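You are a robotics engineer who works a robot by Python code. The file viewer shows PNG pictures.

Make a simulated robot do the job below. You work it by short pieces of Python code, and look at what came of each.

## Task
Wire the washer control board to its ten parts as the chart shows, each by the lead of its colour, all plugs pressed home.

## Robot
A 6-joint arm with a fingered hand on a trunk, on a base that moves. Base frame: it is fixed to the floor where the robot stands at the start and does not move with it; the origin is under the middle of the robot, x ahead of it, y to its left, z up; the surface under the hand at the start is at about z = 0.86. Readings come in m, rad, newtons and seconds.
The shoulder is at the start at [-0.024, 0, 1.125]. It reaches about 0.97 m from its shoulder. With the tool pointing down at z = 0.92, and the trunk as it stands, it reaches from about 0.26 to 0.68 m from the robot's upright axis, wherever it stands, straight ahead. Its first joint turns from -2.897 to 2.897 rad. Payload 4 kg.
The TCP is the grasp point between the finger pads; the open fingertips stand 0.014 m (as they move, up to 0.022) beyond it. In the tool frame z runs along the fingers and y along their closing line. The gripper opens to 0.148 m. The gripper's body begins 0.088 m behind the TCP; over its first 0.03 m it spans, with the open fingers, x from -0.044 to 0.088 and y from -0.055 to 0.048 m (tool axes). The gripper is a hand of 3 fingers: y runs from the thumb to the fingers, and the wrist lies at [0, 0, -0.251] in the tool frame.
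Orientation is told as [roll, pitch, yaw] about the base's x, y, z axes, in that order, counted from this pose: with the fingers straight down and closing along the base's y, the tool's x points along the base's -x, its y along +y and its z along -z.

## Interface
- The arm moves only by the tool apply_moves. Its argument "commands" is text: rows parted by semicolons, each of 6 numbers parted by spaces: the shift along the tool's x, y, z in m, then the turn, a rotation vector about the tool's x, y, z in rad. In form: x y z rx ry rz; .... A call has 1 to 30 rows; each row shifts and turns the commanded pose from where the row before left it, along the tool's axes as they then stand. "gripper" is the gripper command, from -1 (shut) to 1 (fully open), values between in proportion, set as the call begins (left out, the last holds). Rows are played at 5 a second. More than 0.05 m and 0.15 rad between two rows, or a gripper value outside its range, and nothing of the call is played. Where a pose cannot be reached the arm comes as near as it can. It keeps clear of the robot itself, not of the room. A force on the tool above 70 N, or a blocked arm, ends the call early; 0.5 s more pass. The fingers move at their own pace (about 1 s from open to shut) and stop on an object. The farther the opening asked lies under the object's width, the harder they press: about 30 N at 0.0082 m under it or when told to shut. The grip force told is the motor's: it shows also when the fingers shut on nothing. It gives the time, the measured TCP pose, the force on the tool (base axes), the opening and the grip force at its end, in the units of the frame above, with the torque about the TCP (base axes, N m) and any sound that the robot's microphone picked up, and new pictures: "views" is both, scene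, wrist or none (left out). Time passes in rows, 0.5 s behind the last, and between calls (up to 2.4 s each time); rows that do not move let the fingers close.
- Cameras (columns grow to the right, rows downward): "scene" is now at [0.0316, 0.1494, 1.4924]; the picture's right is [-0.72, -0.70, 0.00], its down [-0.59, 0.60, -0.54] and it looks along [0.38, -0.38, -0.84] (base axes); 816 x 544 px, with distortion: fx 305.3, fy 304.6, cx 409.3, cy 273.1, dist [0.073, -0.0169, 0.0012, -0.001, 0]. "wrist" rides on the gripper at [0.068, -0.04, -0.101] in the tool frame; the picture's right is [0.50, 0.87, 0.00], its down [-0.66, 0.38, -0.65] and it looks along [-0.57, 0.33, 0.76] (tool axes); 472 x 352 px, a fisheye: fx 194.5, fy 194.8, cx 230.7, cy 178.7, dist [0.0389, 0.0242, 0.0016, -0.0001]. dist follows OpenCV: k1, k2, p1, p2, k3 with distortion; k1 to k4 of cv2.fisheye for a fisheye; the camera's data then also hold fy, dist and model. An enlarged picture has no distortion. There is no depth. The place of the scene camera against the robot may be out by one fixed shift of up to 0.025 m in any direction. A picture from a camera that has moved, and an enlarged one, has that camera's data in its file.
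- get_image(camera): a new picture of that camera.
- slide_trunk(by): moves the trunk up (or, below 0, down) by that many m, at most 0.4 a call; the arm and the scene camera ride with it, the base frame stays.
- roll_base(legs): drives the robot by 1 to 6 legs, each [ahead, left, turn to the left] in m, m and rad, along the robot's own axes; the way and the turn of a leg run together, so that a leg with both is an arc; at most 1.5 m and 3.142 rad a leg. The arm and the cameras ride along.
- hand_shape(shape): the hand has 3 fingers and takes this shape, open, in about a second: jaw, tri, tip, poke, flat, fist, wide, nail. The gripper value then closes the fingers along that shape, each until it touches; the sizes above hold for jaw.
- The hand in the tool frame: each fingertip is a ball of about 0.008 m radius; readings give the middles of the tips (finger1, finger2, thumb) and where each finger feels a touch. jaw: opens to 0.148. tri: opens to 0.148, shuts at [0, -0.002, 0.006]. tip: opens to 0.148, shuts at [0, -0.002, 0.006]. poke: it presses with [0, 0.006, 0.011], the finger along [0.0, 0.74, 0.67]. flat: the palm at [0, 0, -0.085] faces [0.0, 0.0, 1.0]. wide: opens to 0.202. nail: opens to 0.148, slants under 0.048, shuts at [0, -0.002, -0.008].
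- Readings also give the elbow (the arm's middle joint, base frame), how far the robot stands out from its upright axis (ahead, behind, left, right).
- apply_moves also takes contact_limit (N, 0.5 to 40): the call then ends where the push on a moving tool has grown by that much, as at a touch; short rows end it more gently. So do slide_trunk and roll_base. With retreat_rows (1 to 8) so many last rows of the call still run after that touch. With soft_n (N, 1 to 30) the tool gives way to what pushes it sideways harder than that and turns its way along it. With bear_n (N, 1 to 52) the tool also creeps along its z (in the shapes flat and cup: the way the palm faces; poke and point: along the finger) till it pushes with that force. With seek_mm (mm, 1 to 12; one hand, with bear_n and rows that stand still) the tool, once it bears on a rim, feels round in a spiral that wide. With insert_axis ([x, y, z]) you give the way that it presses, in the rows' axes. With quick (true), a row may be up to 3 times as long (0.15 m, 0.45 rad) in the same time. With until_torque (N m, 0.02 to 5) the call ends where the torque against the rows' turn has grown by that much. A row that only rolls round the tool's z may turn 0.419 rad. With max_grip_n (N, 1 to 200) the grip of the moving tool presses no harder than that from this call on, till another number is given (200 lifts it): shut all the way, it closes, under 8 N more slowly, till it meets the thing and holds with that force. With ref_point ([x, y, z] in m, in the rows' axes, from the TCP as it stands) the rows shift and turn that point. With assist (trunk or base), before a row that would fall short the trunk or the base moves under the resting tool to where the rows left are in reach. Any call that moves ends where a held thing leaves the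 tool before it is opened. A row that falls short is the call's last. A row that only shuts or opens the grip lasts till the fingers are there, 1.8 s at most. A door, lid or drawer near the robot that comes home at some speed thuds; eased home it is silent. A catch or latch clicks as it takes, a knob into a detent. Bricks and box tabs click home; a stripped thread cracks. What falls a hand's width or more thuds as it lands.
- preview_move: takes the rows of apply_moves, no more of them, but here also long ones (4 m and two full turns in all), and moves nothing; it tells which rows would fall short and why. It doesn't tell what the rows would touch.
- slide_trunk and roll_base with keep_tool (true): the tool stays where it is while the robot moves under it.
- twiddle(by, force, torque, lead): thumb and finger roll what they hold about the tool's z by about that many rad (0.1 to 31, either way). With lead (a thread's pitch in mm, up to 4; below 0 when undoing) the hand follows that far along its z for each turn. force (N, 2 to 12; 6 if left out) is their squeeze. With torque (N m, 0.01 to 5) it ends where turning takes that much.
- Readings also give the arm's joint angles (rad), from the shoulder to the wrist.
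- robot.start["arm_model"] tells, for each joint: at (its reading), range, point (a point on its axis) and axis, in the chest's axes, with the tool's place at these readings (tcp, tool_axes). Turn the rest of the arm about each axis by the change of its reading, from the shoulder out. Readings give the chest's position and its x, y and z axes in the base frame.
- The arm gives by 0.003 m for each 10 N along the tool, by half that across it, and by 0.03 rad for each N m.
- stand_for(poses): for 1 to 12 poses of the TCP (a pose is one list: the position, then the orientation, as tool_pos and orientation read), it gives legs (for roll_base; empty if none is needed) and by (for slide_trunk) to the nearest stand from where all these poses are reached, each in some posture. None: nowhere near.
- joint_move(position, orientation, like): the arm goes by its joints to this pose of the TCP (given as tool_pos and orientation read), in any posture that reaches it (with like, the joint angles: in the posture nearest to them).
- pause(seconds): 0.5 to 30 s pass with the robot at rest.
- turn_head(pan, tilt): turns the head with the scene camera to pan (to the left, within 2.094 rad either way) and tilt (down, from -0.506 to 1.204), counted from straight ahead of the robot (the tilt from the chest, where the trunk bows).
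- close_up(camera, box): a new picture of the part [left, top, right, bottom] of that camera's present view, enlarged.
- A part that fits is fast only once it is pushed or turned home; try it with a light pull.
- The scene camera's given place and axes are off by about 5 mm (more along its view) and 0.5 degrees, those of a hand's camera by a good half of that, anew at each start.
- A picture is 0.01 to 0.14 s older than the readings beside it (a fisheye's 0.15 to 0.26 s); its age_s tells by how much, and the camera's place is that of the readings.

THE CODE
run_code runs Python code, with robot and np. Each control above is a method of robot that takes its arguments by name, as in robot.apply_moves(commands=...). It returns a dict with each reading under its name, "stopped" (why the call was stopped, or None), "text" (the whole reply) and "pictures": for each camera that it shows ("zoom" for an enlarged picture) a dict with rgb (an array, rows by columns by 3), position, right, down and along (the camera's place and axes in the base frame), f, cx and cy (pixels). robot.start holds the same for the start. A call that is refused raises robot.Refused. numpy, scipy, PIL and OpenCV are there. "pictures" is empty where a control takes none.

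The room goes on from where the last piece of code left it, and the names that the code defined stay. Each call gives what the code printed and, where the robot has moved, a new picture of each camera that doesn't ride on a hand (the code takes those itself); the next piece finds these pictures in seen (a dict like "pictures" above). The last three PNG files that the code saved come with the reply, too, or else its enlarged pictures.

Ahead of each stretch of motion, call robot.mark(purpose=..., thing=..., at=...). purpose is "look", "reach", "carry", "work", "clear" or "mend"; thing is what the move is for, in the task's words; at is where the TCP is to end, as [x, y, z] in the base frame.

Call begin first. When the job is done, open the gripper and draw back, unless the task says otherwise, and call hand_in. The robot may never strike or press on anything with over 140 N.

Request:
begin()

```text
The code runs in /workdir/runs/start0.
time_s: 0.0
tool_pos: [0.4257, -0.1366, 1.1016]
orientation: [0.0, 0.001, -0.001]
wrist_force: [0.7, 0.7, 0.6]
moment: [-0.01, 0.02, 0.0]
finger_gap: 0.1479
grip_force: 0.0
shape: jaw
fingertips: [[0.0712, 0.0409, 0.0064], [-0.0716, 0.0406, 0.0063], [0.0001, -0.0815, 0.0067]]
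joint angles: [0.316, 0.166, 0.0, 1.742, 0.045, 1.107, -1.906]
elbow: [0.1166, -0.0277, 1.4723]
trunk travel left (down, up): [-0.275, 0.042]
robot x, y, heading: [-0.0016, -0.0017, -0.004]
stands out: [0.509, 0.278, 0.347, 0.26]
chest position: [-0.0543, 0.0002, 1.1295]
chest axes: [[0.9912, 0.0, -0.1322], [0.0, 1.0, 0.0], [0.1322, 0.0, 0.9912]]
head pan, tilt: [-0.796, 1.004]
at 0 s; pictures: scene
```

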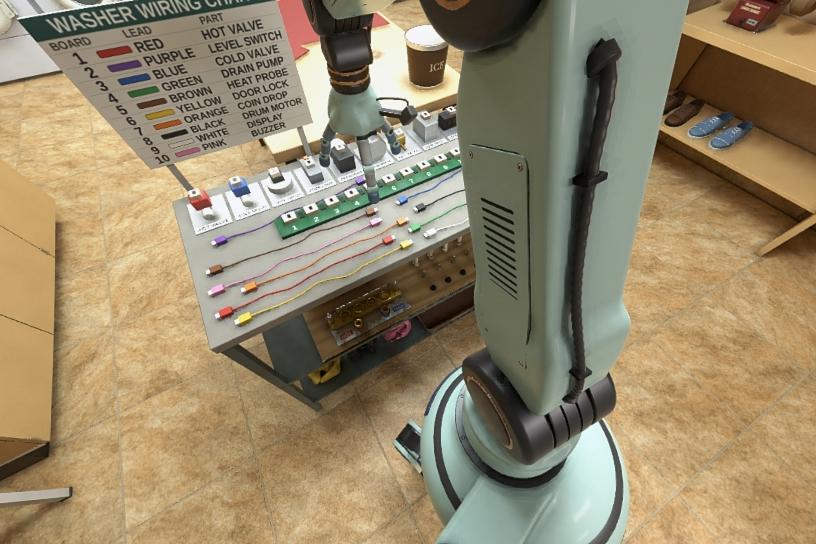

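```python
from PIL import Image
import json
print({k:(v if k not in('pictures',) else None) for k,v in robot.start.items()})
def save(p,name):
    Image.fromarray(p['rgb']).save(name)
r=robot.get_image(camera='wrist'); print(r['text']); 
p=r['pictures']['wrist']; print({k:v for k,v in p.items() if k!='rgb'})
Image.fromarray(p['rgb']).resize((944,704),Image.LANCZOS).save('w.png')
r=robot.close_up(camera='scene',box=[10,0,330,200]); save(r['pictures']['zoom'],'a.png'); print(r['text'])
r=robot.close_up(camera='scene',box=[170,90,490,350]); save(r['pictures']['zoom'],'b.png')
print({k:v for k,v in r['pictures']['zoom'].items() if k!='rgb'}, r['pictures']['zoom']['rgb'].shape)
```

```text
{'stopped': None, 'text': 'time_s: 0.0\ntool_pos: [0.4257, -0.1366, 1.1016]\norientation: [0.0, 0.001, -0.001]\nwrist_force: [0.7, 0.7, 0.6]\nmoment: [-0.01, 0.02, 0.0]\nfinger_gap: 0.1479\ngrip_force: 0.0\nshape: jaw\nfingertips: [[0.0712, 0.0409, 0.0064], [-0.0716, 0.0406, 0.0063], [0.0001, -0.0815, 0.0067]]\njoint angles: [0.316, 0.166, 0.0, 1.742, 0.045, 1.107, -1.906]\nelbow: [0.1166, -0.0277, 1.4723]\ntrunk travel left (down, up): [-0.275, 0.042]\nrobot x, y, heading: [-0.0016, -0.0017, -0.004]\nstands out: [0.509, 0.278, 0.347, 0.26]\nchest position: [-0.0543, 0.0002, 1.1295]\nchest axes: [[0.9912, 0.0, -0.1322], [0.0, 1.0, 0.0], [0.1322, 0.0, 0.9912]]\nhead pan, tilt: [-0.796, 1.004]', 'time_s': 0.0, 'tool_pos': [0.4257, -0.1366, 1.1016], 'orientation': [0.0, 0.001, -0.001], 'wrist_force': [0.7, 0.7, 0.6], 'moment': [-0.01, 0.02, 0.0], 'finger_gap': 0.1479, 'grip_force': 0.0, 'shape': 'jaw', 'fingertips': [[0.0712, 0.0409, 0.0064], [-0.0716, 0.0406, 0.0063], [0.0001, -0.0815, 0.0067]], 'joint angles': [0.316, 0.166, 0.0, 1.742, 0.045, 1.107, -1.906], 'elbow': [0.1166, -0.0277, 1.4723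], 'trunk travel left (down, up)': [-0.275, 0.042], 'robot x, y, heading': [-0.0016, -0.0017, -0.004], 'stands out': [0.509, 0.278, 0.347, 0.26], 'chest position': [-0.0543, 0.0002, 1.1295], 'chest axes': [[0.9912, 0.0, -0.1322], [0.0, 1.0, 0.0], [0.1322, 0.0, 0.9912]], 'head pan, tilt': [-0.796, 1.004], 'pictures': None, 'arm_model': {'at': [0.31678, 0.1665, 0.0, 1.74271, 0.04608, 1.10654, -1.90555], 'range': [[-2.86234, 2.86234], [-1.46608, 2.05949], [0.0, 0.0], [0.03491, 2.56563], [-2.86234, 2.86234], [-2.00713, 2.00713], [-3.00197, 3.00197]], 'point': [[0.03, 0.0, -0.1675], [0.03, 0.0, 0.0], [0.0477, -0.0058, 0.1108], [0.1246, -0.031, 0.3629], [0.2357, -0.0674, 0.3621], [0.4464, -0.1365, 0.2841], [0.4556, -0.1365, 0.2147]], 'axis': [[0.0, 0.0, -1.0], [0.3115, 0.9503, 0.0], [0.0, 0.0, 0.0], [0.3115, 0.9503, 0.0], [0.8964, -0.2938, -0.332], [0.3257, 0.9445, 0.0435], [0.1324, 0.0, -0.9912]], 'slides': [False, False, False, False, False, False, False], 'tcp': [0.4796, -0.1365, 0.0356], 'tool_axes': [[-0.9912, 0.0001, -0.1324], [0.0001, 1.0, 0.0], [0.1324, 0.0, -0.9912]]}}
taken
{'position': array([ 0.3585, -0.1748,  1.2029]), 'right': array([-0.5005,  0.8657,  0.0009]), 'down': array([0.6557, 0.3785, 0.6532]), 'along': array([ 0.5652,  0.3276, -0.7571]), 'f': 194.5, 'cx': 230.7, 'cy': 178.7, 'fy': 194.8, 'dist': array([ 0.0389,  0.0242,  0.0016, -0.0001]), 'model': 'fisheye', 'age_s': 0.213}
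2.76 times; it has an f, cx and cy of its own
{'position': array([0.0316, 0.1494, 1.4924]), 'right': array([-0.7151, -0.6991,  0.    ]), 'down': array([-0.5898,  0.6033, -0.5368]), 'along': array([ 0.3752, -0.3838, -0.8437]), 'f': 647.5, 'cx': 567.0, 'cy': 379.9, 'age_s': 0.033} (542, 816, 3)
at 0 s; pictures: w.png, a.png, b.png
```

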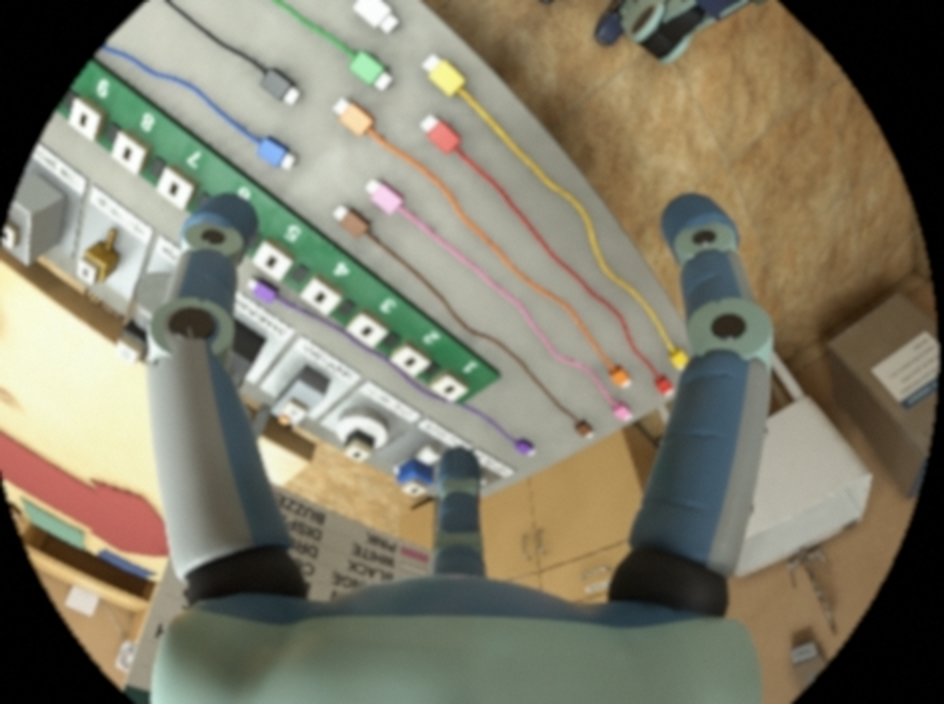

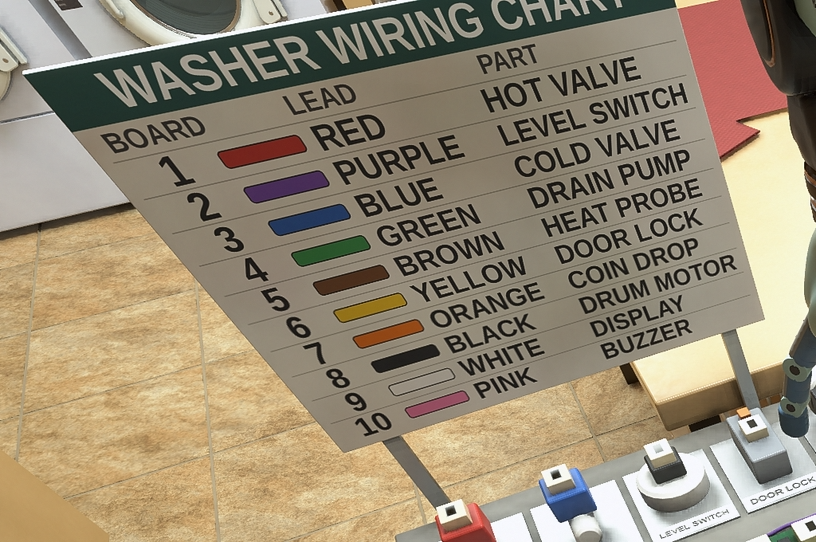

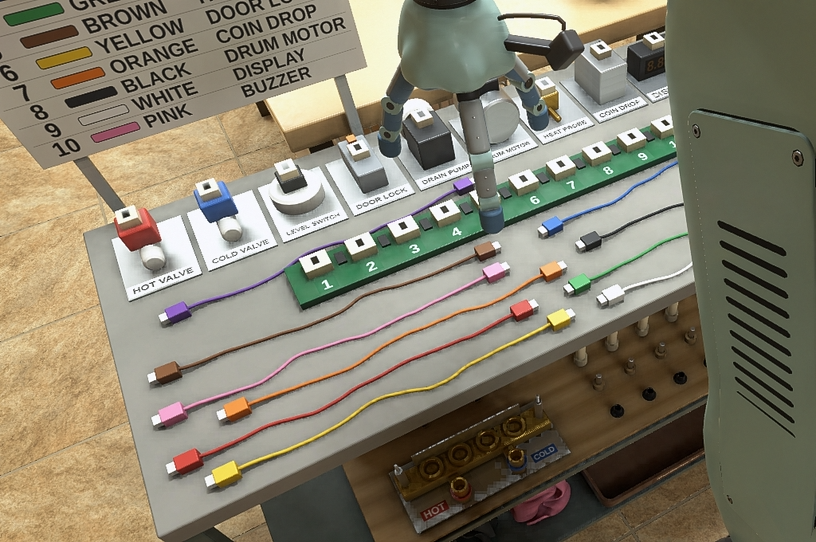

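```python
def zoom(box,name,cam='scene'):
    r=robot.close_up(camera=cam,box=box); p=r['pictures']['zoom']; save(p,name); return p
z1=zoom([190,225,326,330],'a.png')
z2=zoom([180,160,316,250],'b.png')
z3=zoom([340,160,476,260],'c.png')
```

```text
at 0 s; pictures: a.png, b.png, c.png
```

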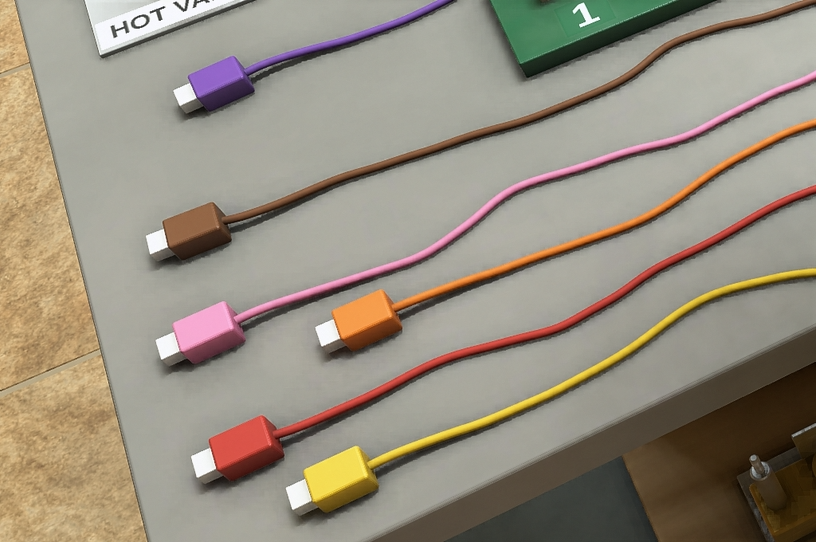

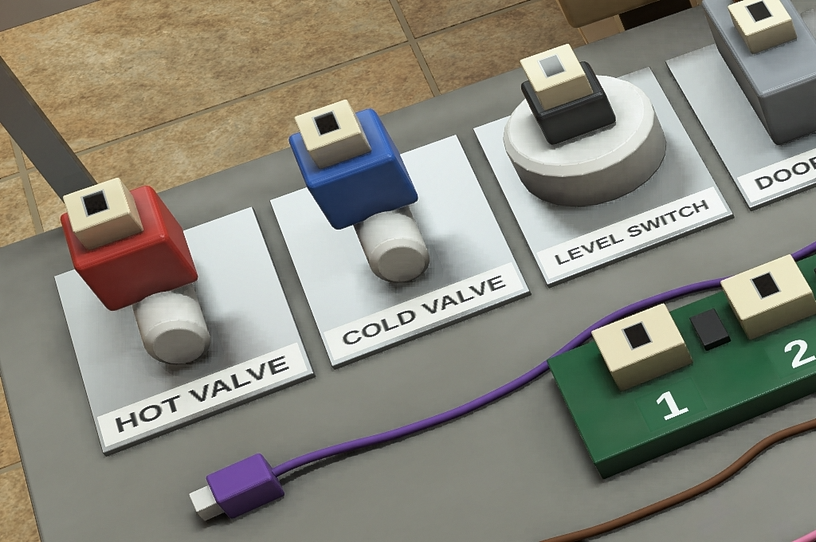

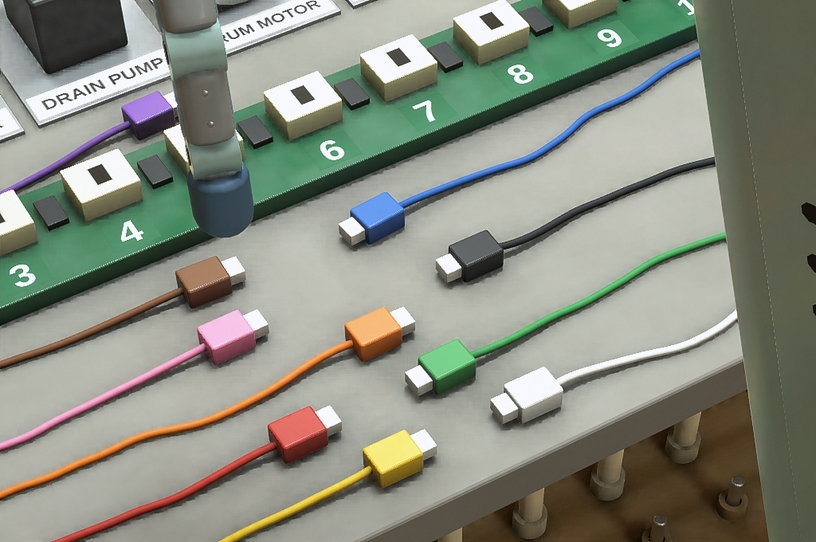

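```python
import cv2
from scipy.spatial.transform import Rotation as Rot
np.set_printoptions(precision=4,suppress=True,linewidth=160)
def camR(p): return np.stack([p['right'],p['down'],p['along']],1).astype(float)
def Kof(p): return np.array([[p['f'],0,p['cx']],[0,p.get('fy',p['f']),p['cy']],[0,0,1.]])
def proj(p,X):
    X=np.atleast_2d(np.array(X,float)); C=(X-p['position'])@camR(p)
    f=p['f'];fy=p.get('fy',f); d=p.get('dist',None)
    if p.get('model')=='fisheye':
        r=np.hypot(C[:,0],C[:,1]); th=np.arctan2(r,C[:,2])
        td=th*(1+d[0]*th**2+d[1]*th**4+d[2]*th**6+d[3]*th**8); s=td/np.maximum(r,1e-12)
        x=C[:,0]*s;y=C[:,1]*s
    else:
        x=C[:,0]/C[:,2];y=C[:,1]/C[:,2]
        if d is not None:
            r2=x*x+y*y; k=1+d[0]*r2+d[1]*r2**2+d[4]*r2**3
            x,y=x*k+2*d[2]*x*y+d[3]*(r2+2*x*x), y*k+d[2]*(r2+2*y*y)+2*d[3]*x*y
    return np.stack([f*x+p['cx'],fy*y+p['cy']],1)
def ray(p,uv):
    uv=np.atleast_2d(np.array(uv,float)); d=p.get('dist',None)
    f=p['f'];fy=p.get('fy',f)
    x=(uv[:,0]-p['cx'])/f;y=(uv[:,1]-p['cy'])/fy
    if p.get('model')=='fisheye':
        td=np.hypot(x,y); th=td.copy()
        for i in range(20):
            g=th*(1+d[0]*th**2+d[1]*th**4+d[2]*th**6+d[3]*th**8)-td
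            th-=g/(1+3*d[0]*th**2+5*d[1]*th**4+7*d[2]*th**6+9*d[3]*th**8)
        s=np.sin(th)/np.maximum(td,1e-12); v=np.stack([x*s,y*s,np.cos(th)],1)
    else:
        if d is not None:
            q=cv2.undistortPointsIter(uv.reshape(-1,1,2),Kof(p),np.array(d,float),None,None,(3,50,1e-9)).reshape(-1,2); x,y=q.T
        v=np.stack([x,y,np.ones_like(x)],1)
    v=v@camR(p).T
    return v/np.linalg.norm(v,axis=1)[:,None]
def onz(p,uv,z):
    v=ray(p,uv); t=(z-p['position'][2])/v[:,2]; return p['position']+v*t[:,None]
def topdown(p,z,x0,x1,y0,y1,s):
    # up = +x, left = +y
    xs=np.arange(x1,x0,-s); ys=np.arange(y1,y0,-s)
    X,Y=np.meshgrid(xs,ys,indexing='ij'); P=np.stack([X.ravel(),Y.ravel(),np.full(X.size,z)],1)
    uv=proj(p,P).reshape(X.shape+(2,)).astype(np.float32)
    return cv2.remap(p['rgb'],uv[...,0],uv[...,1],cv2.INTER_CUBIC)
def grid(im,x0,x1,y0,y1,s,step=0.05):
    im=im.copy()
    for x in np.arange(np.ceil(x0/step)*step,x1,step):
        v=int(round((x1-x)/s)); cv2.line(im,(0,v),(12,v),(255,255,0),1); cv2.putText(im,'%.2f'%x,(14,v+4),0,0.4,(255,255,0),1)
    for y in np.arange(np.ceil(y0/step)*step,y1,step):
        u=int(round((y1-y)/s)); cv2.line(im,(u,0),(u,12),(255,255,0),1); cv2.putText(im,'%.2f'%y,(u-16,24),0,0.4,(255,255,0),1)
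    return im
S0=robot.get_image(camera='scene')['pictures']['scene']; W0=robot.get_image(camera='wrist')['pictures']['wrist']
zb=zoom([160,90,490,360],'z.png')
B=(0.25,0.75,-0.55,0.45,0.0008)
Image.fromarray(grid(topdown(zb,0.86,*B),*B)).save('a.png')
Image.fromarray(grid(topdown(W0,0.86,*B),*B)).save('b.png')
print({k:v for k,v in S0.items() if k!='rgb'})
```

```text
{'position': array([0.0316, 0.1494, 1.4924]), 'right': array([-0.7151, -0.6991,  0.    ]), 'down': array([-0.5898,  0.6033, -0.5368]), 'along': array([ 0.3752, -0.3838, -0.8437]), 'f': 305.3, 'cx': 409.3, 'cy': 273.1, 'fy': 304.6, 'dist': array([ 0.073 , -0.0169,  0.0012, -0.001 ,  0.    ]), 'model': 'radial', 'age_s': 0.033}
at 0 s; pictures: z.png, a.png, b.png
```

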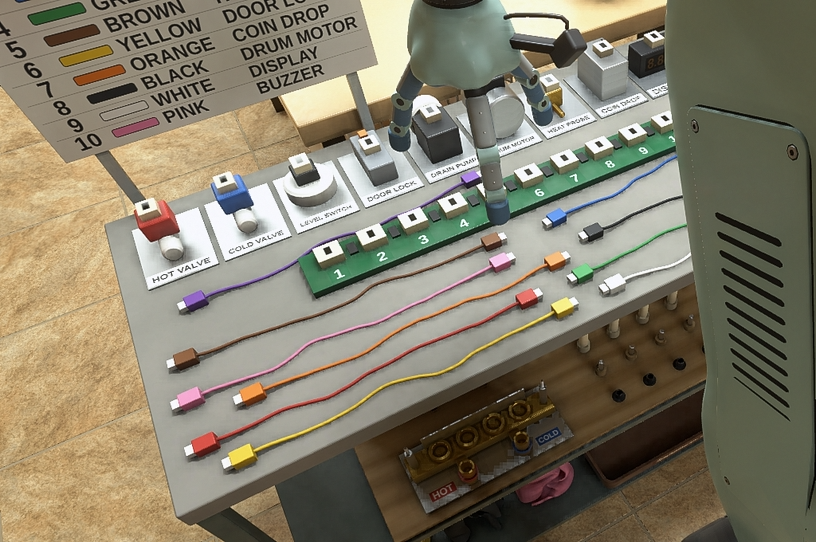

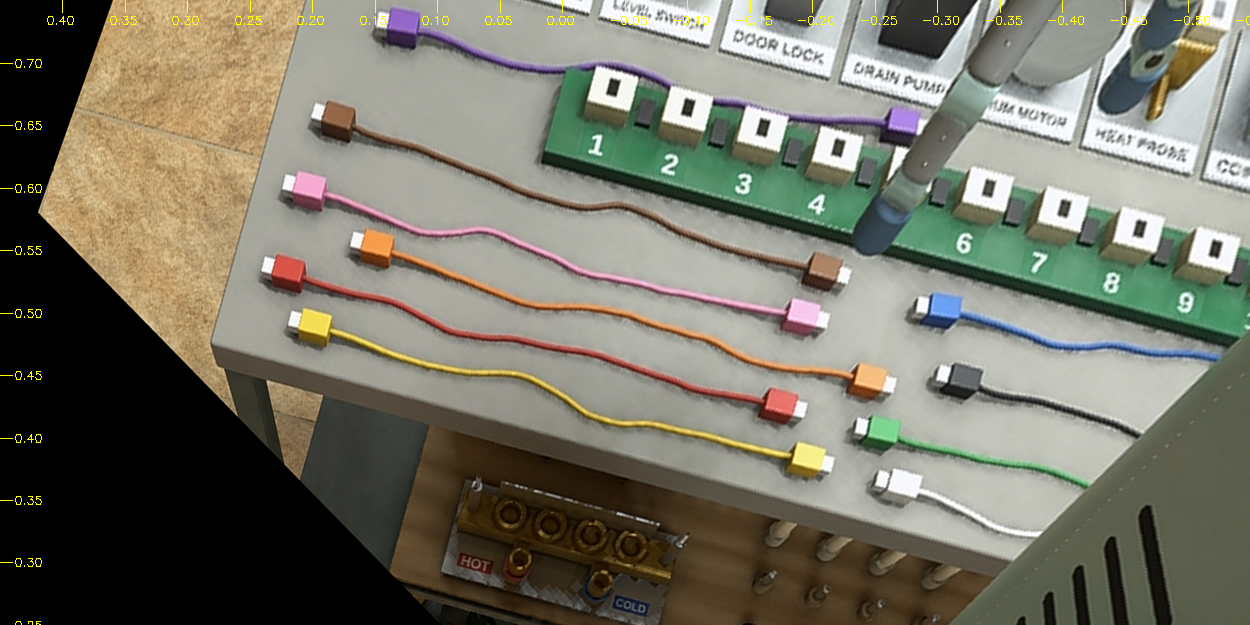

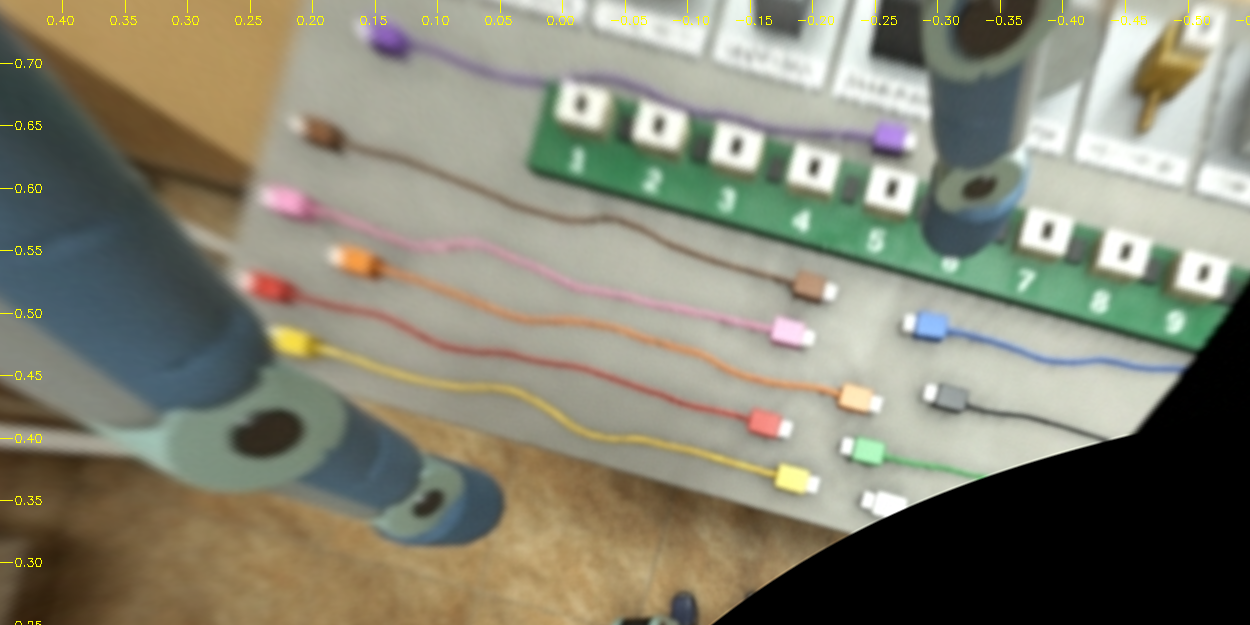

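```python
def Rtool(o):
    return Rot.from_euler('xyz',o).as_matrix()@np.diag([-1.,1,-1])
def ori(R): return Rot.from_matrix(R@np.diag([-1.,1,-1])).as_euler('xyz')
st=robot.start
R0=Rtool(st['orientation']); P0=np.array(st['tool_pos'])
tips=P0+np.array(st['fingertips'])@R0.T
zh=zoom([300,70,436,215],'z.png')
im=zh['rgb'].copy()
for u in proj(zh,tips): cv2.circle(im,tuple(int(round(a)) for a in u),3,(255,0,0),-1)
print(proj(zh,tips),zh['f'])
Image.fromarray(im).resize((1632,1084),Image.LANCZOS).save('a.png')
zp=zoom([200,270,290,330],'b.png'); print(zp['f'])
zs=zoom([270,185,360,245],'z.png')
Image.fromarray(zs['rgb']).resize((1632,1084),Image.LANCZOS).save('c.png')
import os; os.remove('z.png')
```

```text
[[437.1006 496.4079]
 [250.4513 355.9252]
 [517.7909 310.597 ]] 1174.7
2787.9
at 0 s; pictures: a.png, b.png, c.png
```

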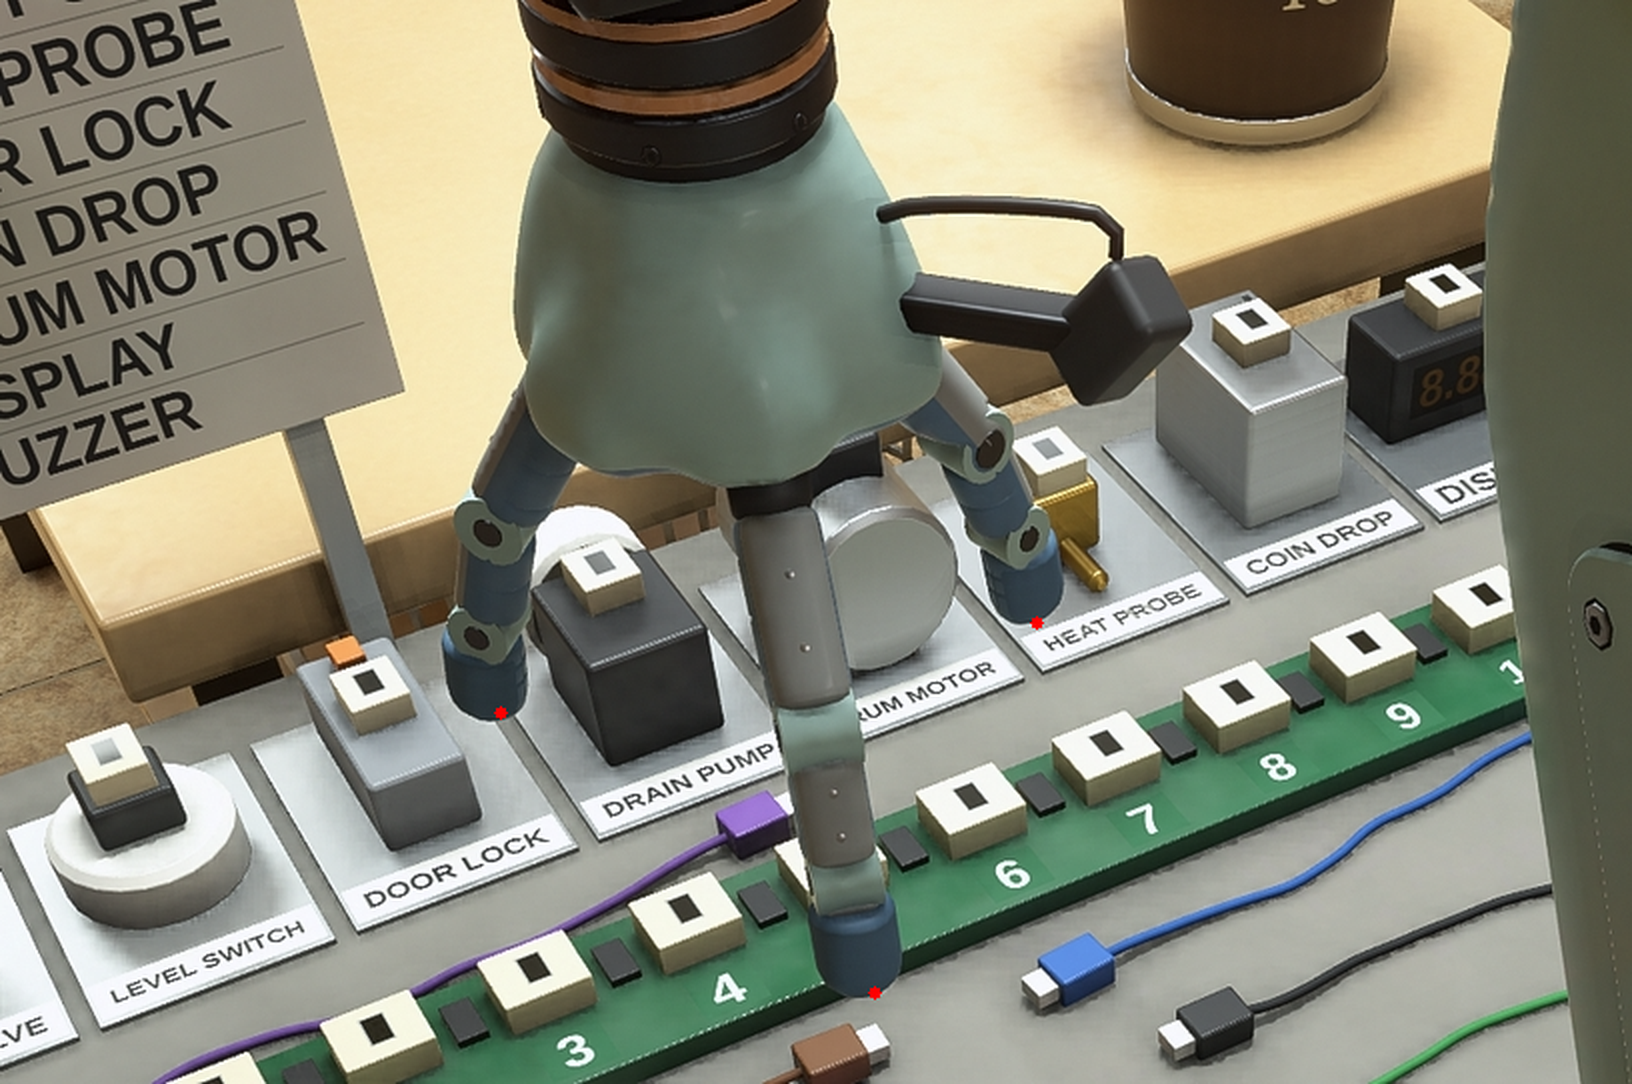

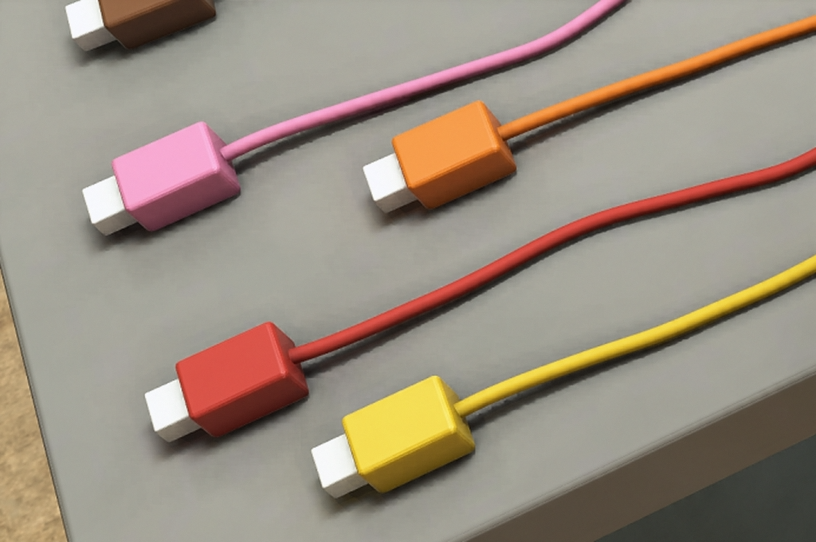

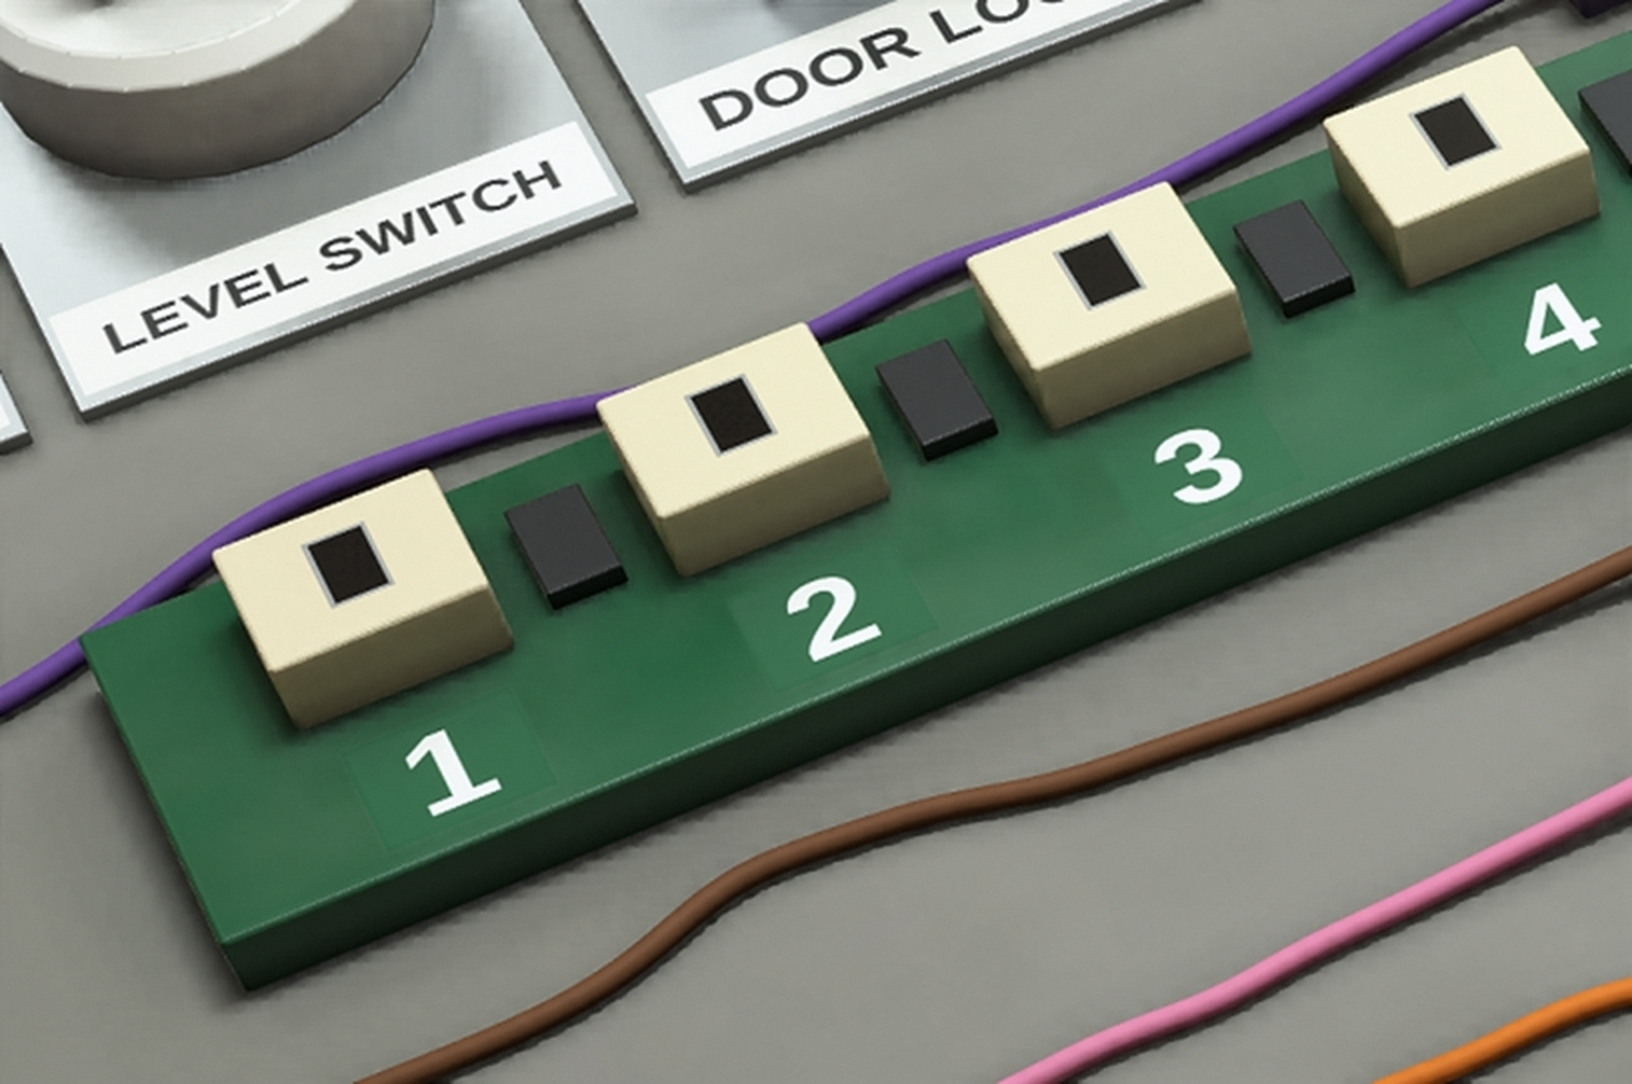

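```python
pts=np.array([(342,416),(439,375),(457,424),(361,467)])
Q=onz(zp,pts,0.876); print('top',Q,np.linalg.norm(Q-np.roll(Q,1,0),axis=1))
for zt in (0.872,0.874,0.876,0.878):
    Qt=onz(zp,pts[2:],zt); print(zt, proj(zp,np.c_[Qt[:,:2],[0.86,0.86]]).ravel(), 'obs 475,448 378,493')
Q=onz(zp,[(311,450),(345,435),(357,467),(323,481)],0.872); print('nose',Q,np.linalg.norm(Q-np.roll(Q,1,0),axis=1))
for dz in (0.007,0.008,0.009,0.01): print(dz,proj(zp,Q[3]-[0,0,dz]),'obs 333,497')
Q=onz(zs,np.array([(211,551),(431,467),(490,583),(272,671)])/2,0.888); print('sock',Q,np.linalg.norm(Q-np.roll(Q,1,0),axis=1))
for dz in (0.012,0.014,0.016): print(dz,proj(zs,Q[2:]-[0,0,dz]).ravel()*2,'obs 514,645 298,729')
Q=onz(zs,np.array([(302,543),(362,521),(394,584),(334,607)])/2,0.888); print('hole out',Q,np.linalg.norm(Q-np.roll(Q,1,0),axis=1))
Q=onz(zs,np.array([(307,545),(360,525),(389,582),(336,602)])/2,0.888); print('hole in',Q,np.linalg.norm(Q-np.roll(Q,1,0),axis=1))
Q=onz(zs,np.array([(348,564),(731,415),(1099,269),(1453,130)])/2,0.888); print('holes',Q,np.linalg.norm(np.diff(Q,axis=0),axis=1),np.arctan2(*(Q[0]-Q[3])[[0,1]]))
zw=robot.close_up(camera='wrist',box=[60,60,410,320])['pictures']['zoom']
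im=zw['rgb'].copy()
for u in proj(zw,tips): cv2.circle(im,tuple(int(round(a)) for a in u),2,(255,0,0),-1)
Image.fromarray(im).resize((im.shape[1]*2,im.shape[0]*2),Image.LANCZOS).save('a.png'); print({k:v for k,v in zw.items() if k!='rgb'},im.shape)
zw2=robot.close_up(camera='wrist',box=[150,20,250,130])['pictures']['zoom'];save(zw2,'b.png');print({k:v for k,v in zw2.items() if k!='rgb'},zw2['rgb'].shape)
```

```text
top [[0.4919 0.2055 0.876 ]
 [0.4849 0.1835 0.876 ]
 [0.4702 0.1873 0.876 ]
 [0.4766 0.2091 0.876 ]] [0.0157 0.0231 0.0152 0.0228]
0.872 [477.6739 444.5829 383.2739 487.1252] obs 475,448 378,493
0.874 [481.1795 447.9976 387.05   490.4622] obs 475,448 378,493
0.876 [484.69   451.4172 390.8312 493.8039] obs 475,448 378,493
0.878 [488.2056 454.8417 394.6176 497.1501] obs 475,448 378,493
nose [[0.4921 0.2156 0.872 ]
 [0.4898 0.2079 0.872 ]
 [0.4802 0.2102 0.872 ]
 [0.4828 0.2177 0.872 ]] [0.0096 0.008  0.0099 0.0079]
0.007 [[336.3262 492.8072]] obs 333,497
0.008 [[338.2505 494.4487]] obs 333,497
0.009 [[340.17   496.0861]] obs 333,497
0.01 [[342.0848 497.7194]] obs 333,497
sock [[ 0.6676 -0.0193  0.888 ]
 [ 0.6586 -0.0516  0.888 ]
 [ 0.6329 -0.0444  0.888 ]
 [ 0.6412 -0.0124  0.888 ]] [0.0273 0.0335 0.0267 0.033 ]
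0.012 [514.4265 639.0241 299.3839 726.5657] obs 514,645 298,729
0.014 [518.5018 648.1895 303.9518 735.6528] obs 514,645 298,729
0.016 [522.5604 657.3173 308.5008 744.7021] obs 514,645 298,729
hole out [[ 0.6593 -0.0296  0.888 ]
 [ 0.6567 -0.0382  0.888 ]
 [ 0.6428 -0.0344  0.888 ]
 [ 0.6453 -0.0257  0.888 ]] [0.0146 0.0091 0.0144 0.009 ]
hole in [[ 0.6585 -0.0299  0.888 ]
 [ 0.6563 -0.0376  0.888 ]
 [ 0.6437 -0.0341  0.888 ]
 [ 0.6459 -0.0265  0.888 ]] [0.013  0.008  0.0131 0.008 ]
holes [[ 0.651  -0.0319  0.888 ]
 [ 0.6354 -0.0891  0.888 ]
 [ 0.6203 -0.1466  0.888 ]
 [ 0.6049 -0.204   0.888 ]] [0.0593 0.0595 0.0593] 0.26145673677655057
{'position': array([ 0.3585, -0.1748,  1.2029]), 'right': array([-0.5005,  0.8657,  0.0009]), 'down': array([0.6557, 0.3785, 0.6532]), 'along': array([ 0.5652,  0.3276, -0.7571]), 'f': 165.2, 'cx': 226.1, 'cy': 215.4, 'age_s': 0.213} (472, 472, 3)
{'position': array([ 0.3585, -0.1748,  1.2029]), 'right': array([-0.5005,  0.8657,  0.0009]), 'down': array([0.6557, 0.3785, 0.6532]), 'along': array([ 0.5652,  0.3276, -0.7571]), 'f': 581.6, 'cx': 358.2, 'cy': 620.6, 'age_s': 0.213} (472, 472, 3)
at 0 s; pictures: a.png, b.png
```

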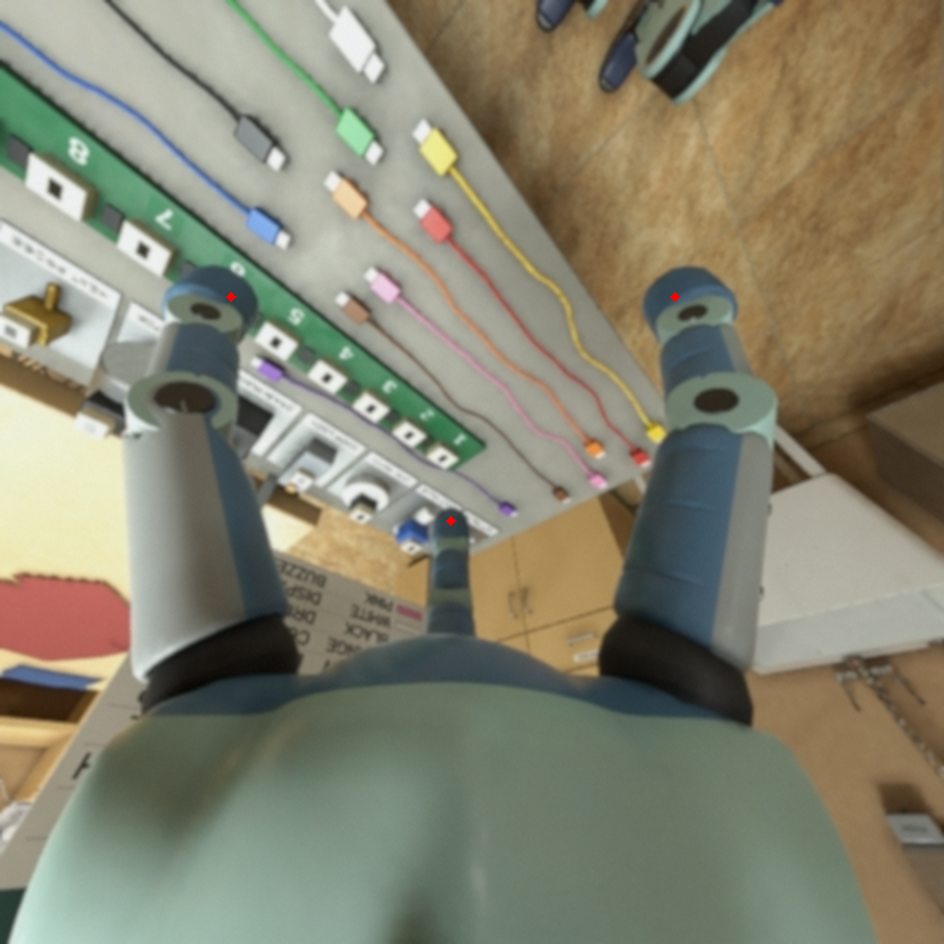

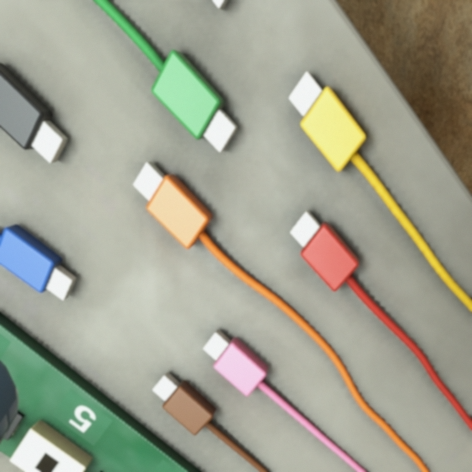

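```python
am=st['arm_model']
AX=np.array(am['axis']);PT=np.array(am['point']);Q0=np.array(am['at']);RNG=np.array(am['range'])
def fk(q,chest):
    R=np.eye(3);t=np.zeros(3);pts=[]
    for i in range(7):
        pts.append(R@PT[i]+t)
        if i==2: continue
        a=AX[i]/np.linalg.norm(AX[i]); Ri=Rot.from_rotvec(a*(q[i]-Q0[i])).as_matrix()
        t=R@(PT[i]-Ri@PT[i])+t; R=R@Ri
    cp,cR=chest
    return cp+cR@(R@np.array(am['tcp'])+t), cR@R@np.array(am['tool_axes']).T, np.array([cp+cR@p for p in pts])
def chest_of(r): return np.array(r['chest position']),np.array(r['chest axes']).T
ch0=chest_of(st)
print(fk(st['joint angles'],ch0))
print(np.linalg.norm(PT[3]-PT[1]),np.linalg.norm(PT[5]-PT[3]))
# wheels
print('wheel',onz(W0,[(335,12),(304,14)],0.08), onz(S0,[(408,440),(395,442),(420,472)],0.08))
print('leg foot',onz(S0,[(320,410)],0.0),'corner',onz(S0,[(212,349),(173,202)],0.86))
za=zoom([280,300,500,480],'a.png')
zc=zoom([130,100,330,240],'b.png')
```

```text
(array([ 0.426 , -0.1362,  1.1018]), array([[-1.    , -0.0017,  0.0006],
       [-0.0017,  1.    , -0.001 ],
       [-0.0006, -0.001 , -1.    ]]), array([[-0.0467,  0.0002,  0.9595],
       [-0.0246,  0.0002,  1.1255],
       [ 0.0076, -0.0056,  1.233 ],
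       [ 0.117 , -0.0307,  1.4728],
       [ 0.2271, -0.067 ,  1.4575],
       [ 0.4258, -0.1359,  1.3525],
       [ 0.4258, -0.136 ,  1.2825]]))
0.3763064841322828 0.34769948231195286
wheel [[-0.0769  0.2075  0.08  ]
 [ 0.0444  0.079   0.08  ]] [[0.1085 0.0777 0.08  ]
 [0.1409 0.1187 0.08  ]
 [0.0033 0.1195 0.08  ]]
leg foot [[0.4744 0.2626 0.    ]] corner [[0.474 0.279 0.86 ]
 [0.942 0.15  0.86 ]]
at 0 s; pictures: a.png, b.png
```

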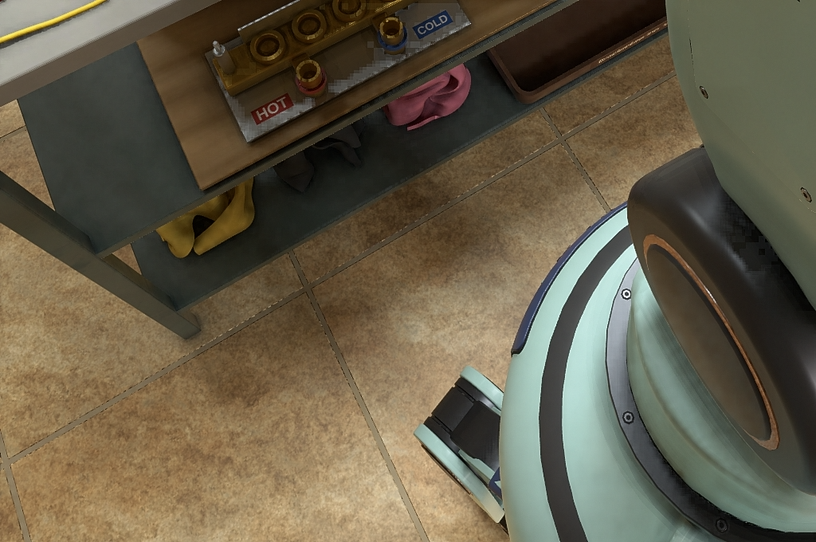

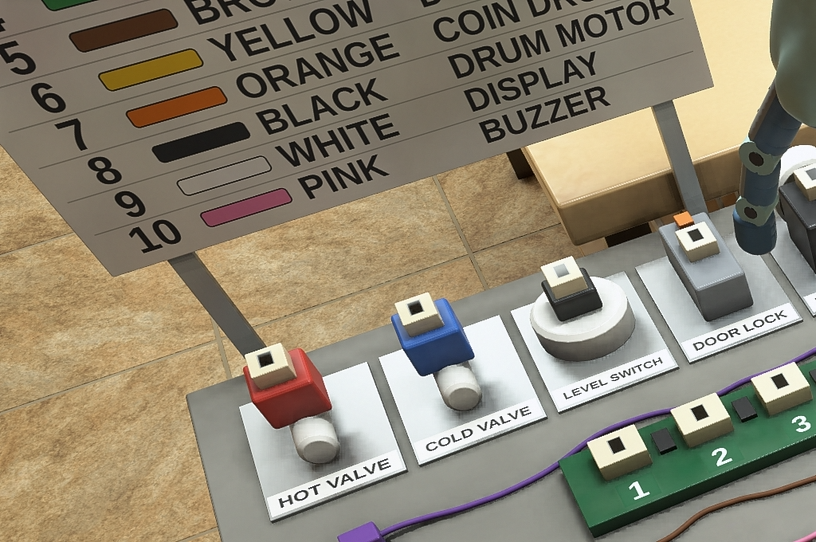

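```python
from scipy.ndimage import map_coordinates, gaussian_filter, label as cclabel
from scipy.optimize import least_squares
def full(cam): return robot.get_image(camera=cam)['pictures'][cam]
def zoom_at(cam,X,pfull,half=None):
    u,v=proj(pfull,X)[0]
    if cam=='scene': hw,hh=(half or 66),(half or 66)*2/3; Wd,Ht=816,544
    else: hw=hh=(half or 40); Wd,Ht=472,352
    l=min(max(u-hw,0),Wd-2*hw); t=min(max(v-hh,0),Ht-2*hh)
    p=robot.close_up(camera=cam,box=[int(l),int(t),int(l+2*hw),int(t+2*hh)])['pictures']['zoom']; p['cam']=cam
    return p
def crop(p,X,half,scale=1,im=None):
    u,v=proj(p,X)[0]; im=p['rgb'] if im is None else im
    M=np.array([[scale,0,-(u-half)*scale],[0,scale,-(v-half)*scale]],float)
    return cv2.warpAffine(im,M,(int(2*half*scale),)*2,flags=cv2.INTER_CUBIC),M
def sheet(ims,name,cols=4):
    h=max(i.shape[0] for i in ims);w=max(i.shape[1] for i in ims);rows=-(-len(ims)//cols)
    S=np.zeros((h*rows,w*min(cols,len(ims)),3),np.uint8)
    for k,i in enumerate(ims): S[(k//cols)*h:(k//cols)*h+i.shape[0],(k%cols)*w:(k%cols)*w+i.shape[1]]=i
    Image.fromarray(S).save(name)
def hole_px(p,X,rad=40,thr=0.45):
    # centroid of the dark blob nearest to X's projection
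    u,v=proj(p,X)[0]; g=p['rgb'].astype(float).mean(2)
    l,t=int(max(u-rad,0)),int(max(v-rad,0)); s=g[t:int(v+rad),l:int(u+rad)]
    hi=np.percentile(s,92); lab,n=cclabel(s<thr*hi); best=None
    for k in range(1,n+1):
        ys,xs=np.nonzero(lab==k)
        if len(xs)<15 or xs.min()==0 or ys.min()==0 or xs.max()==s.shape[1]-1 or ys.max()==s.shape[0]-1: continue
        m=(lab==k); ring=cv2.dilate(m.astype(np.uint8),np.ones((13,13)))>cv2.dilate(m.astype(np.uint8),np.ones((7,7)))
        if np.percentile(s[ring],25)<0.7*hi: continue
        d=np.hypot(xs.mean()+l-u,ys.mean()+t-v)
        if best is None or d<best[0]: best=(d,np.array([xs.mean()+l,ys.mean()+t]),len(xs))
    return None if best is None else best[1]
TH=-0.2615
def Rz(a): return Rot.from_euler('z',a).as_matrix()
h1=np.array([0.651,-0.0319,0.888]); ey=Rz(TH)[:,1]
obs=[];ims=[]
for k in range(10):
    X=h1-ey*0.0593*k
    ps=zoom_at('scene',X,S0); us=hole_px(ps,X)
    Xw=X+np.array([-0.012,0.004,0]); pw=zoom_at('wrist',Xw,W0); uw=hole_px(pw,Xw,60)
    obs.append((k,ps,us,pw,uw)); print(k+1,us,uw, None if us is None else onz(ps,us,0.888)[0], None if uw is None else onz(pw,uw,0.888)[0])
    im=pw['rgb'].copy()
    if uw is not None: cv2.circle(im,tuple(int(a) for a in uw),2,(255,0,0),-1)
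    ims.append(cv2.resize(im,(320,320)))
sheet(ims,'a.png',5)
```

```text
1 [406.4222 271.8608] [242.4597 241.4841] [ 0.651  -0.0318  0.888 ] [ 0.6428 -0.026   0.888 ]
2 [405.699  275.8085] [244.8239 247.996 ] [ 0.6357 -0.0891  0.888 ] [ 0.6273 -0.083   0.888 ]
3 [405.6233 275.191 ] [254.2671 252.1011] [ 0.6204 -0.1465  0.888 ] [ 0.6117 -0.1405  0.888 ]
4 [412.3539 270.6461] [267.4405 262.6998] [ 0.6049 -0.204   0.888 ] [ 0.596  -0.1977  0.888 ]
5 None [279.8023 273.0426] None [ 0.5805 -0.255   0.888 ]
6 [410.4045 271.793 ] [266.2619 300.0683] [ 0.5739 -0.3191  0.888 ] [ 0.5805 -0.3191  0.888 ]
7 [415.3737 271.8754] [298.2493 284.4589] [ 0.5584 -0.3768  0.888 ] [ 0.5492 -0.37    0.888 ]
8 [416.7153 266.708 ] [252.3725 378.9412] [ 0.5431 -0.4346  0.888 ] [ 0.5334 -0.4274  0.888 ]
9 [414.7656 268.7985] [177.6023 344.9545] [ 0.5274 -0.4923  0.888 ] [ 0.5177 -0.485   0.888 ]
10 [415.7882 265.4   ] [ 57.6503 279.9191] [ 0.512  -0.5502  0.888 ] [ 0.5021 -0.5426  0.888 ]
at 0 s; pictures: a.png
```

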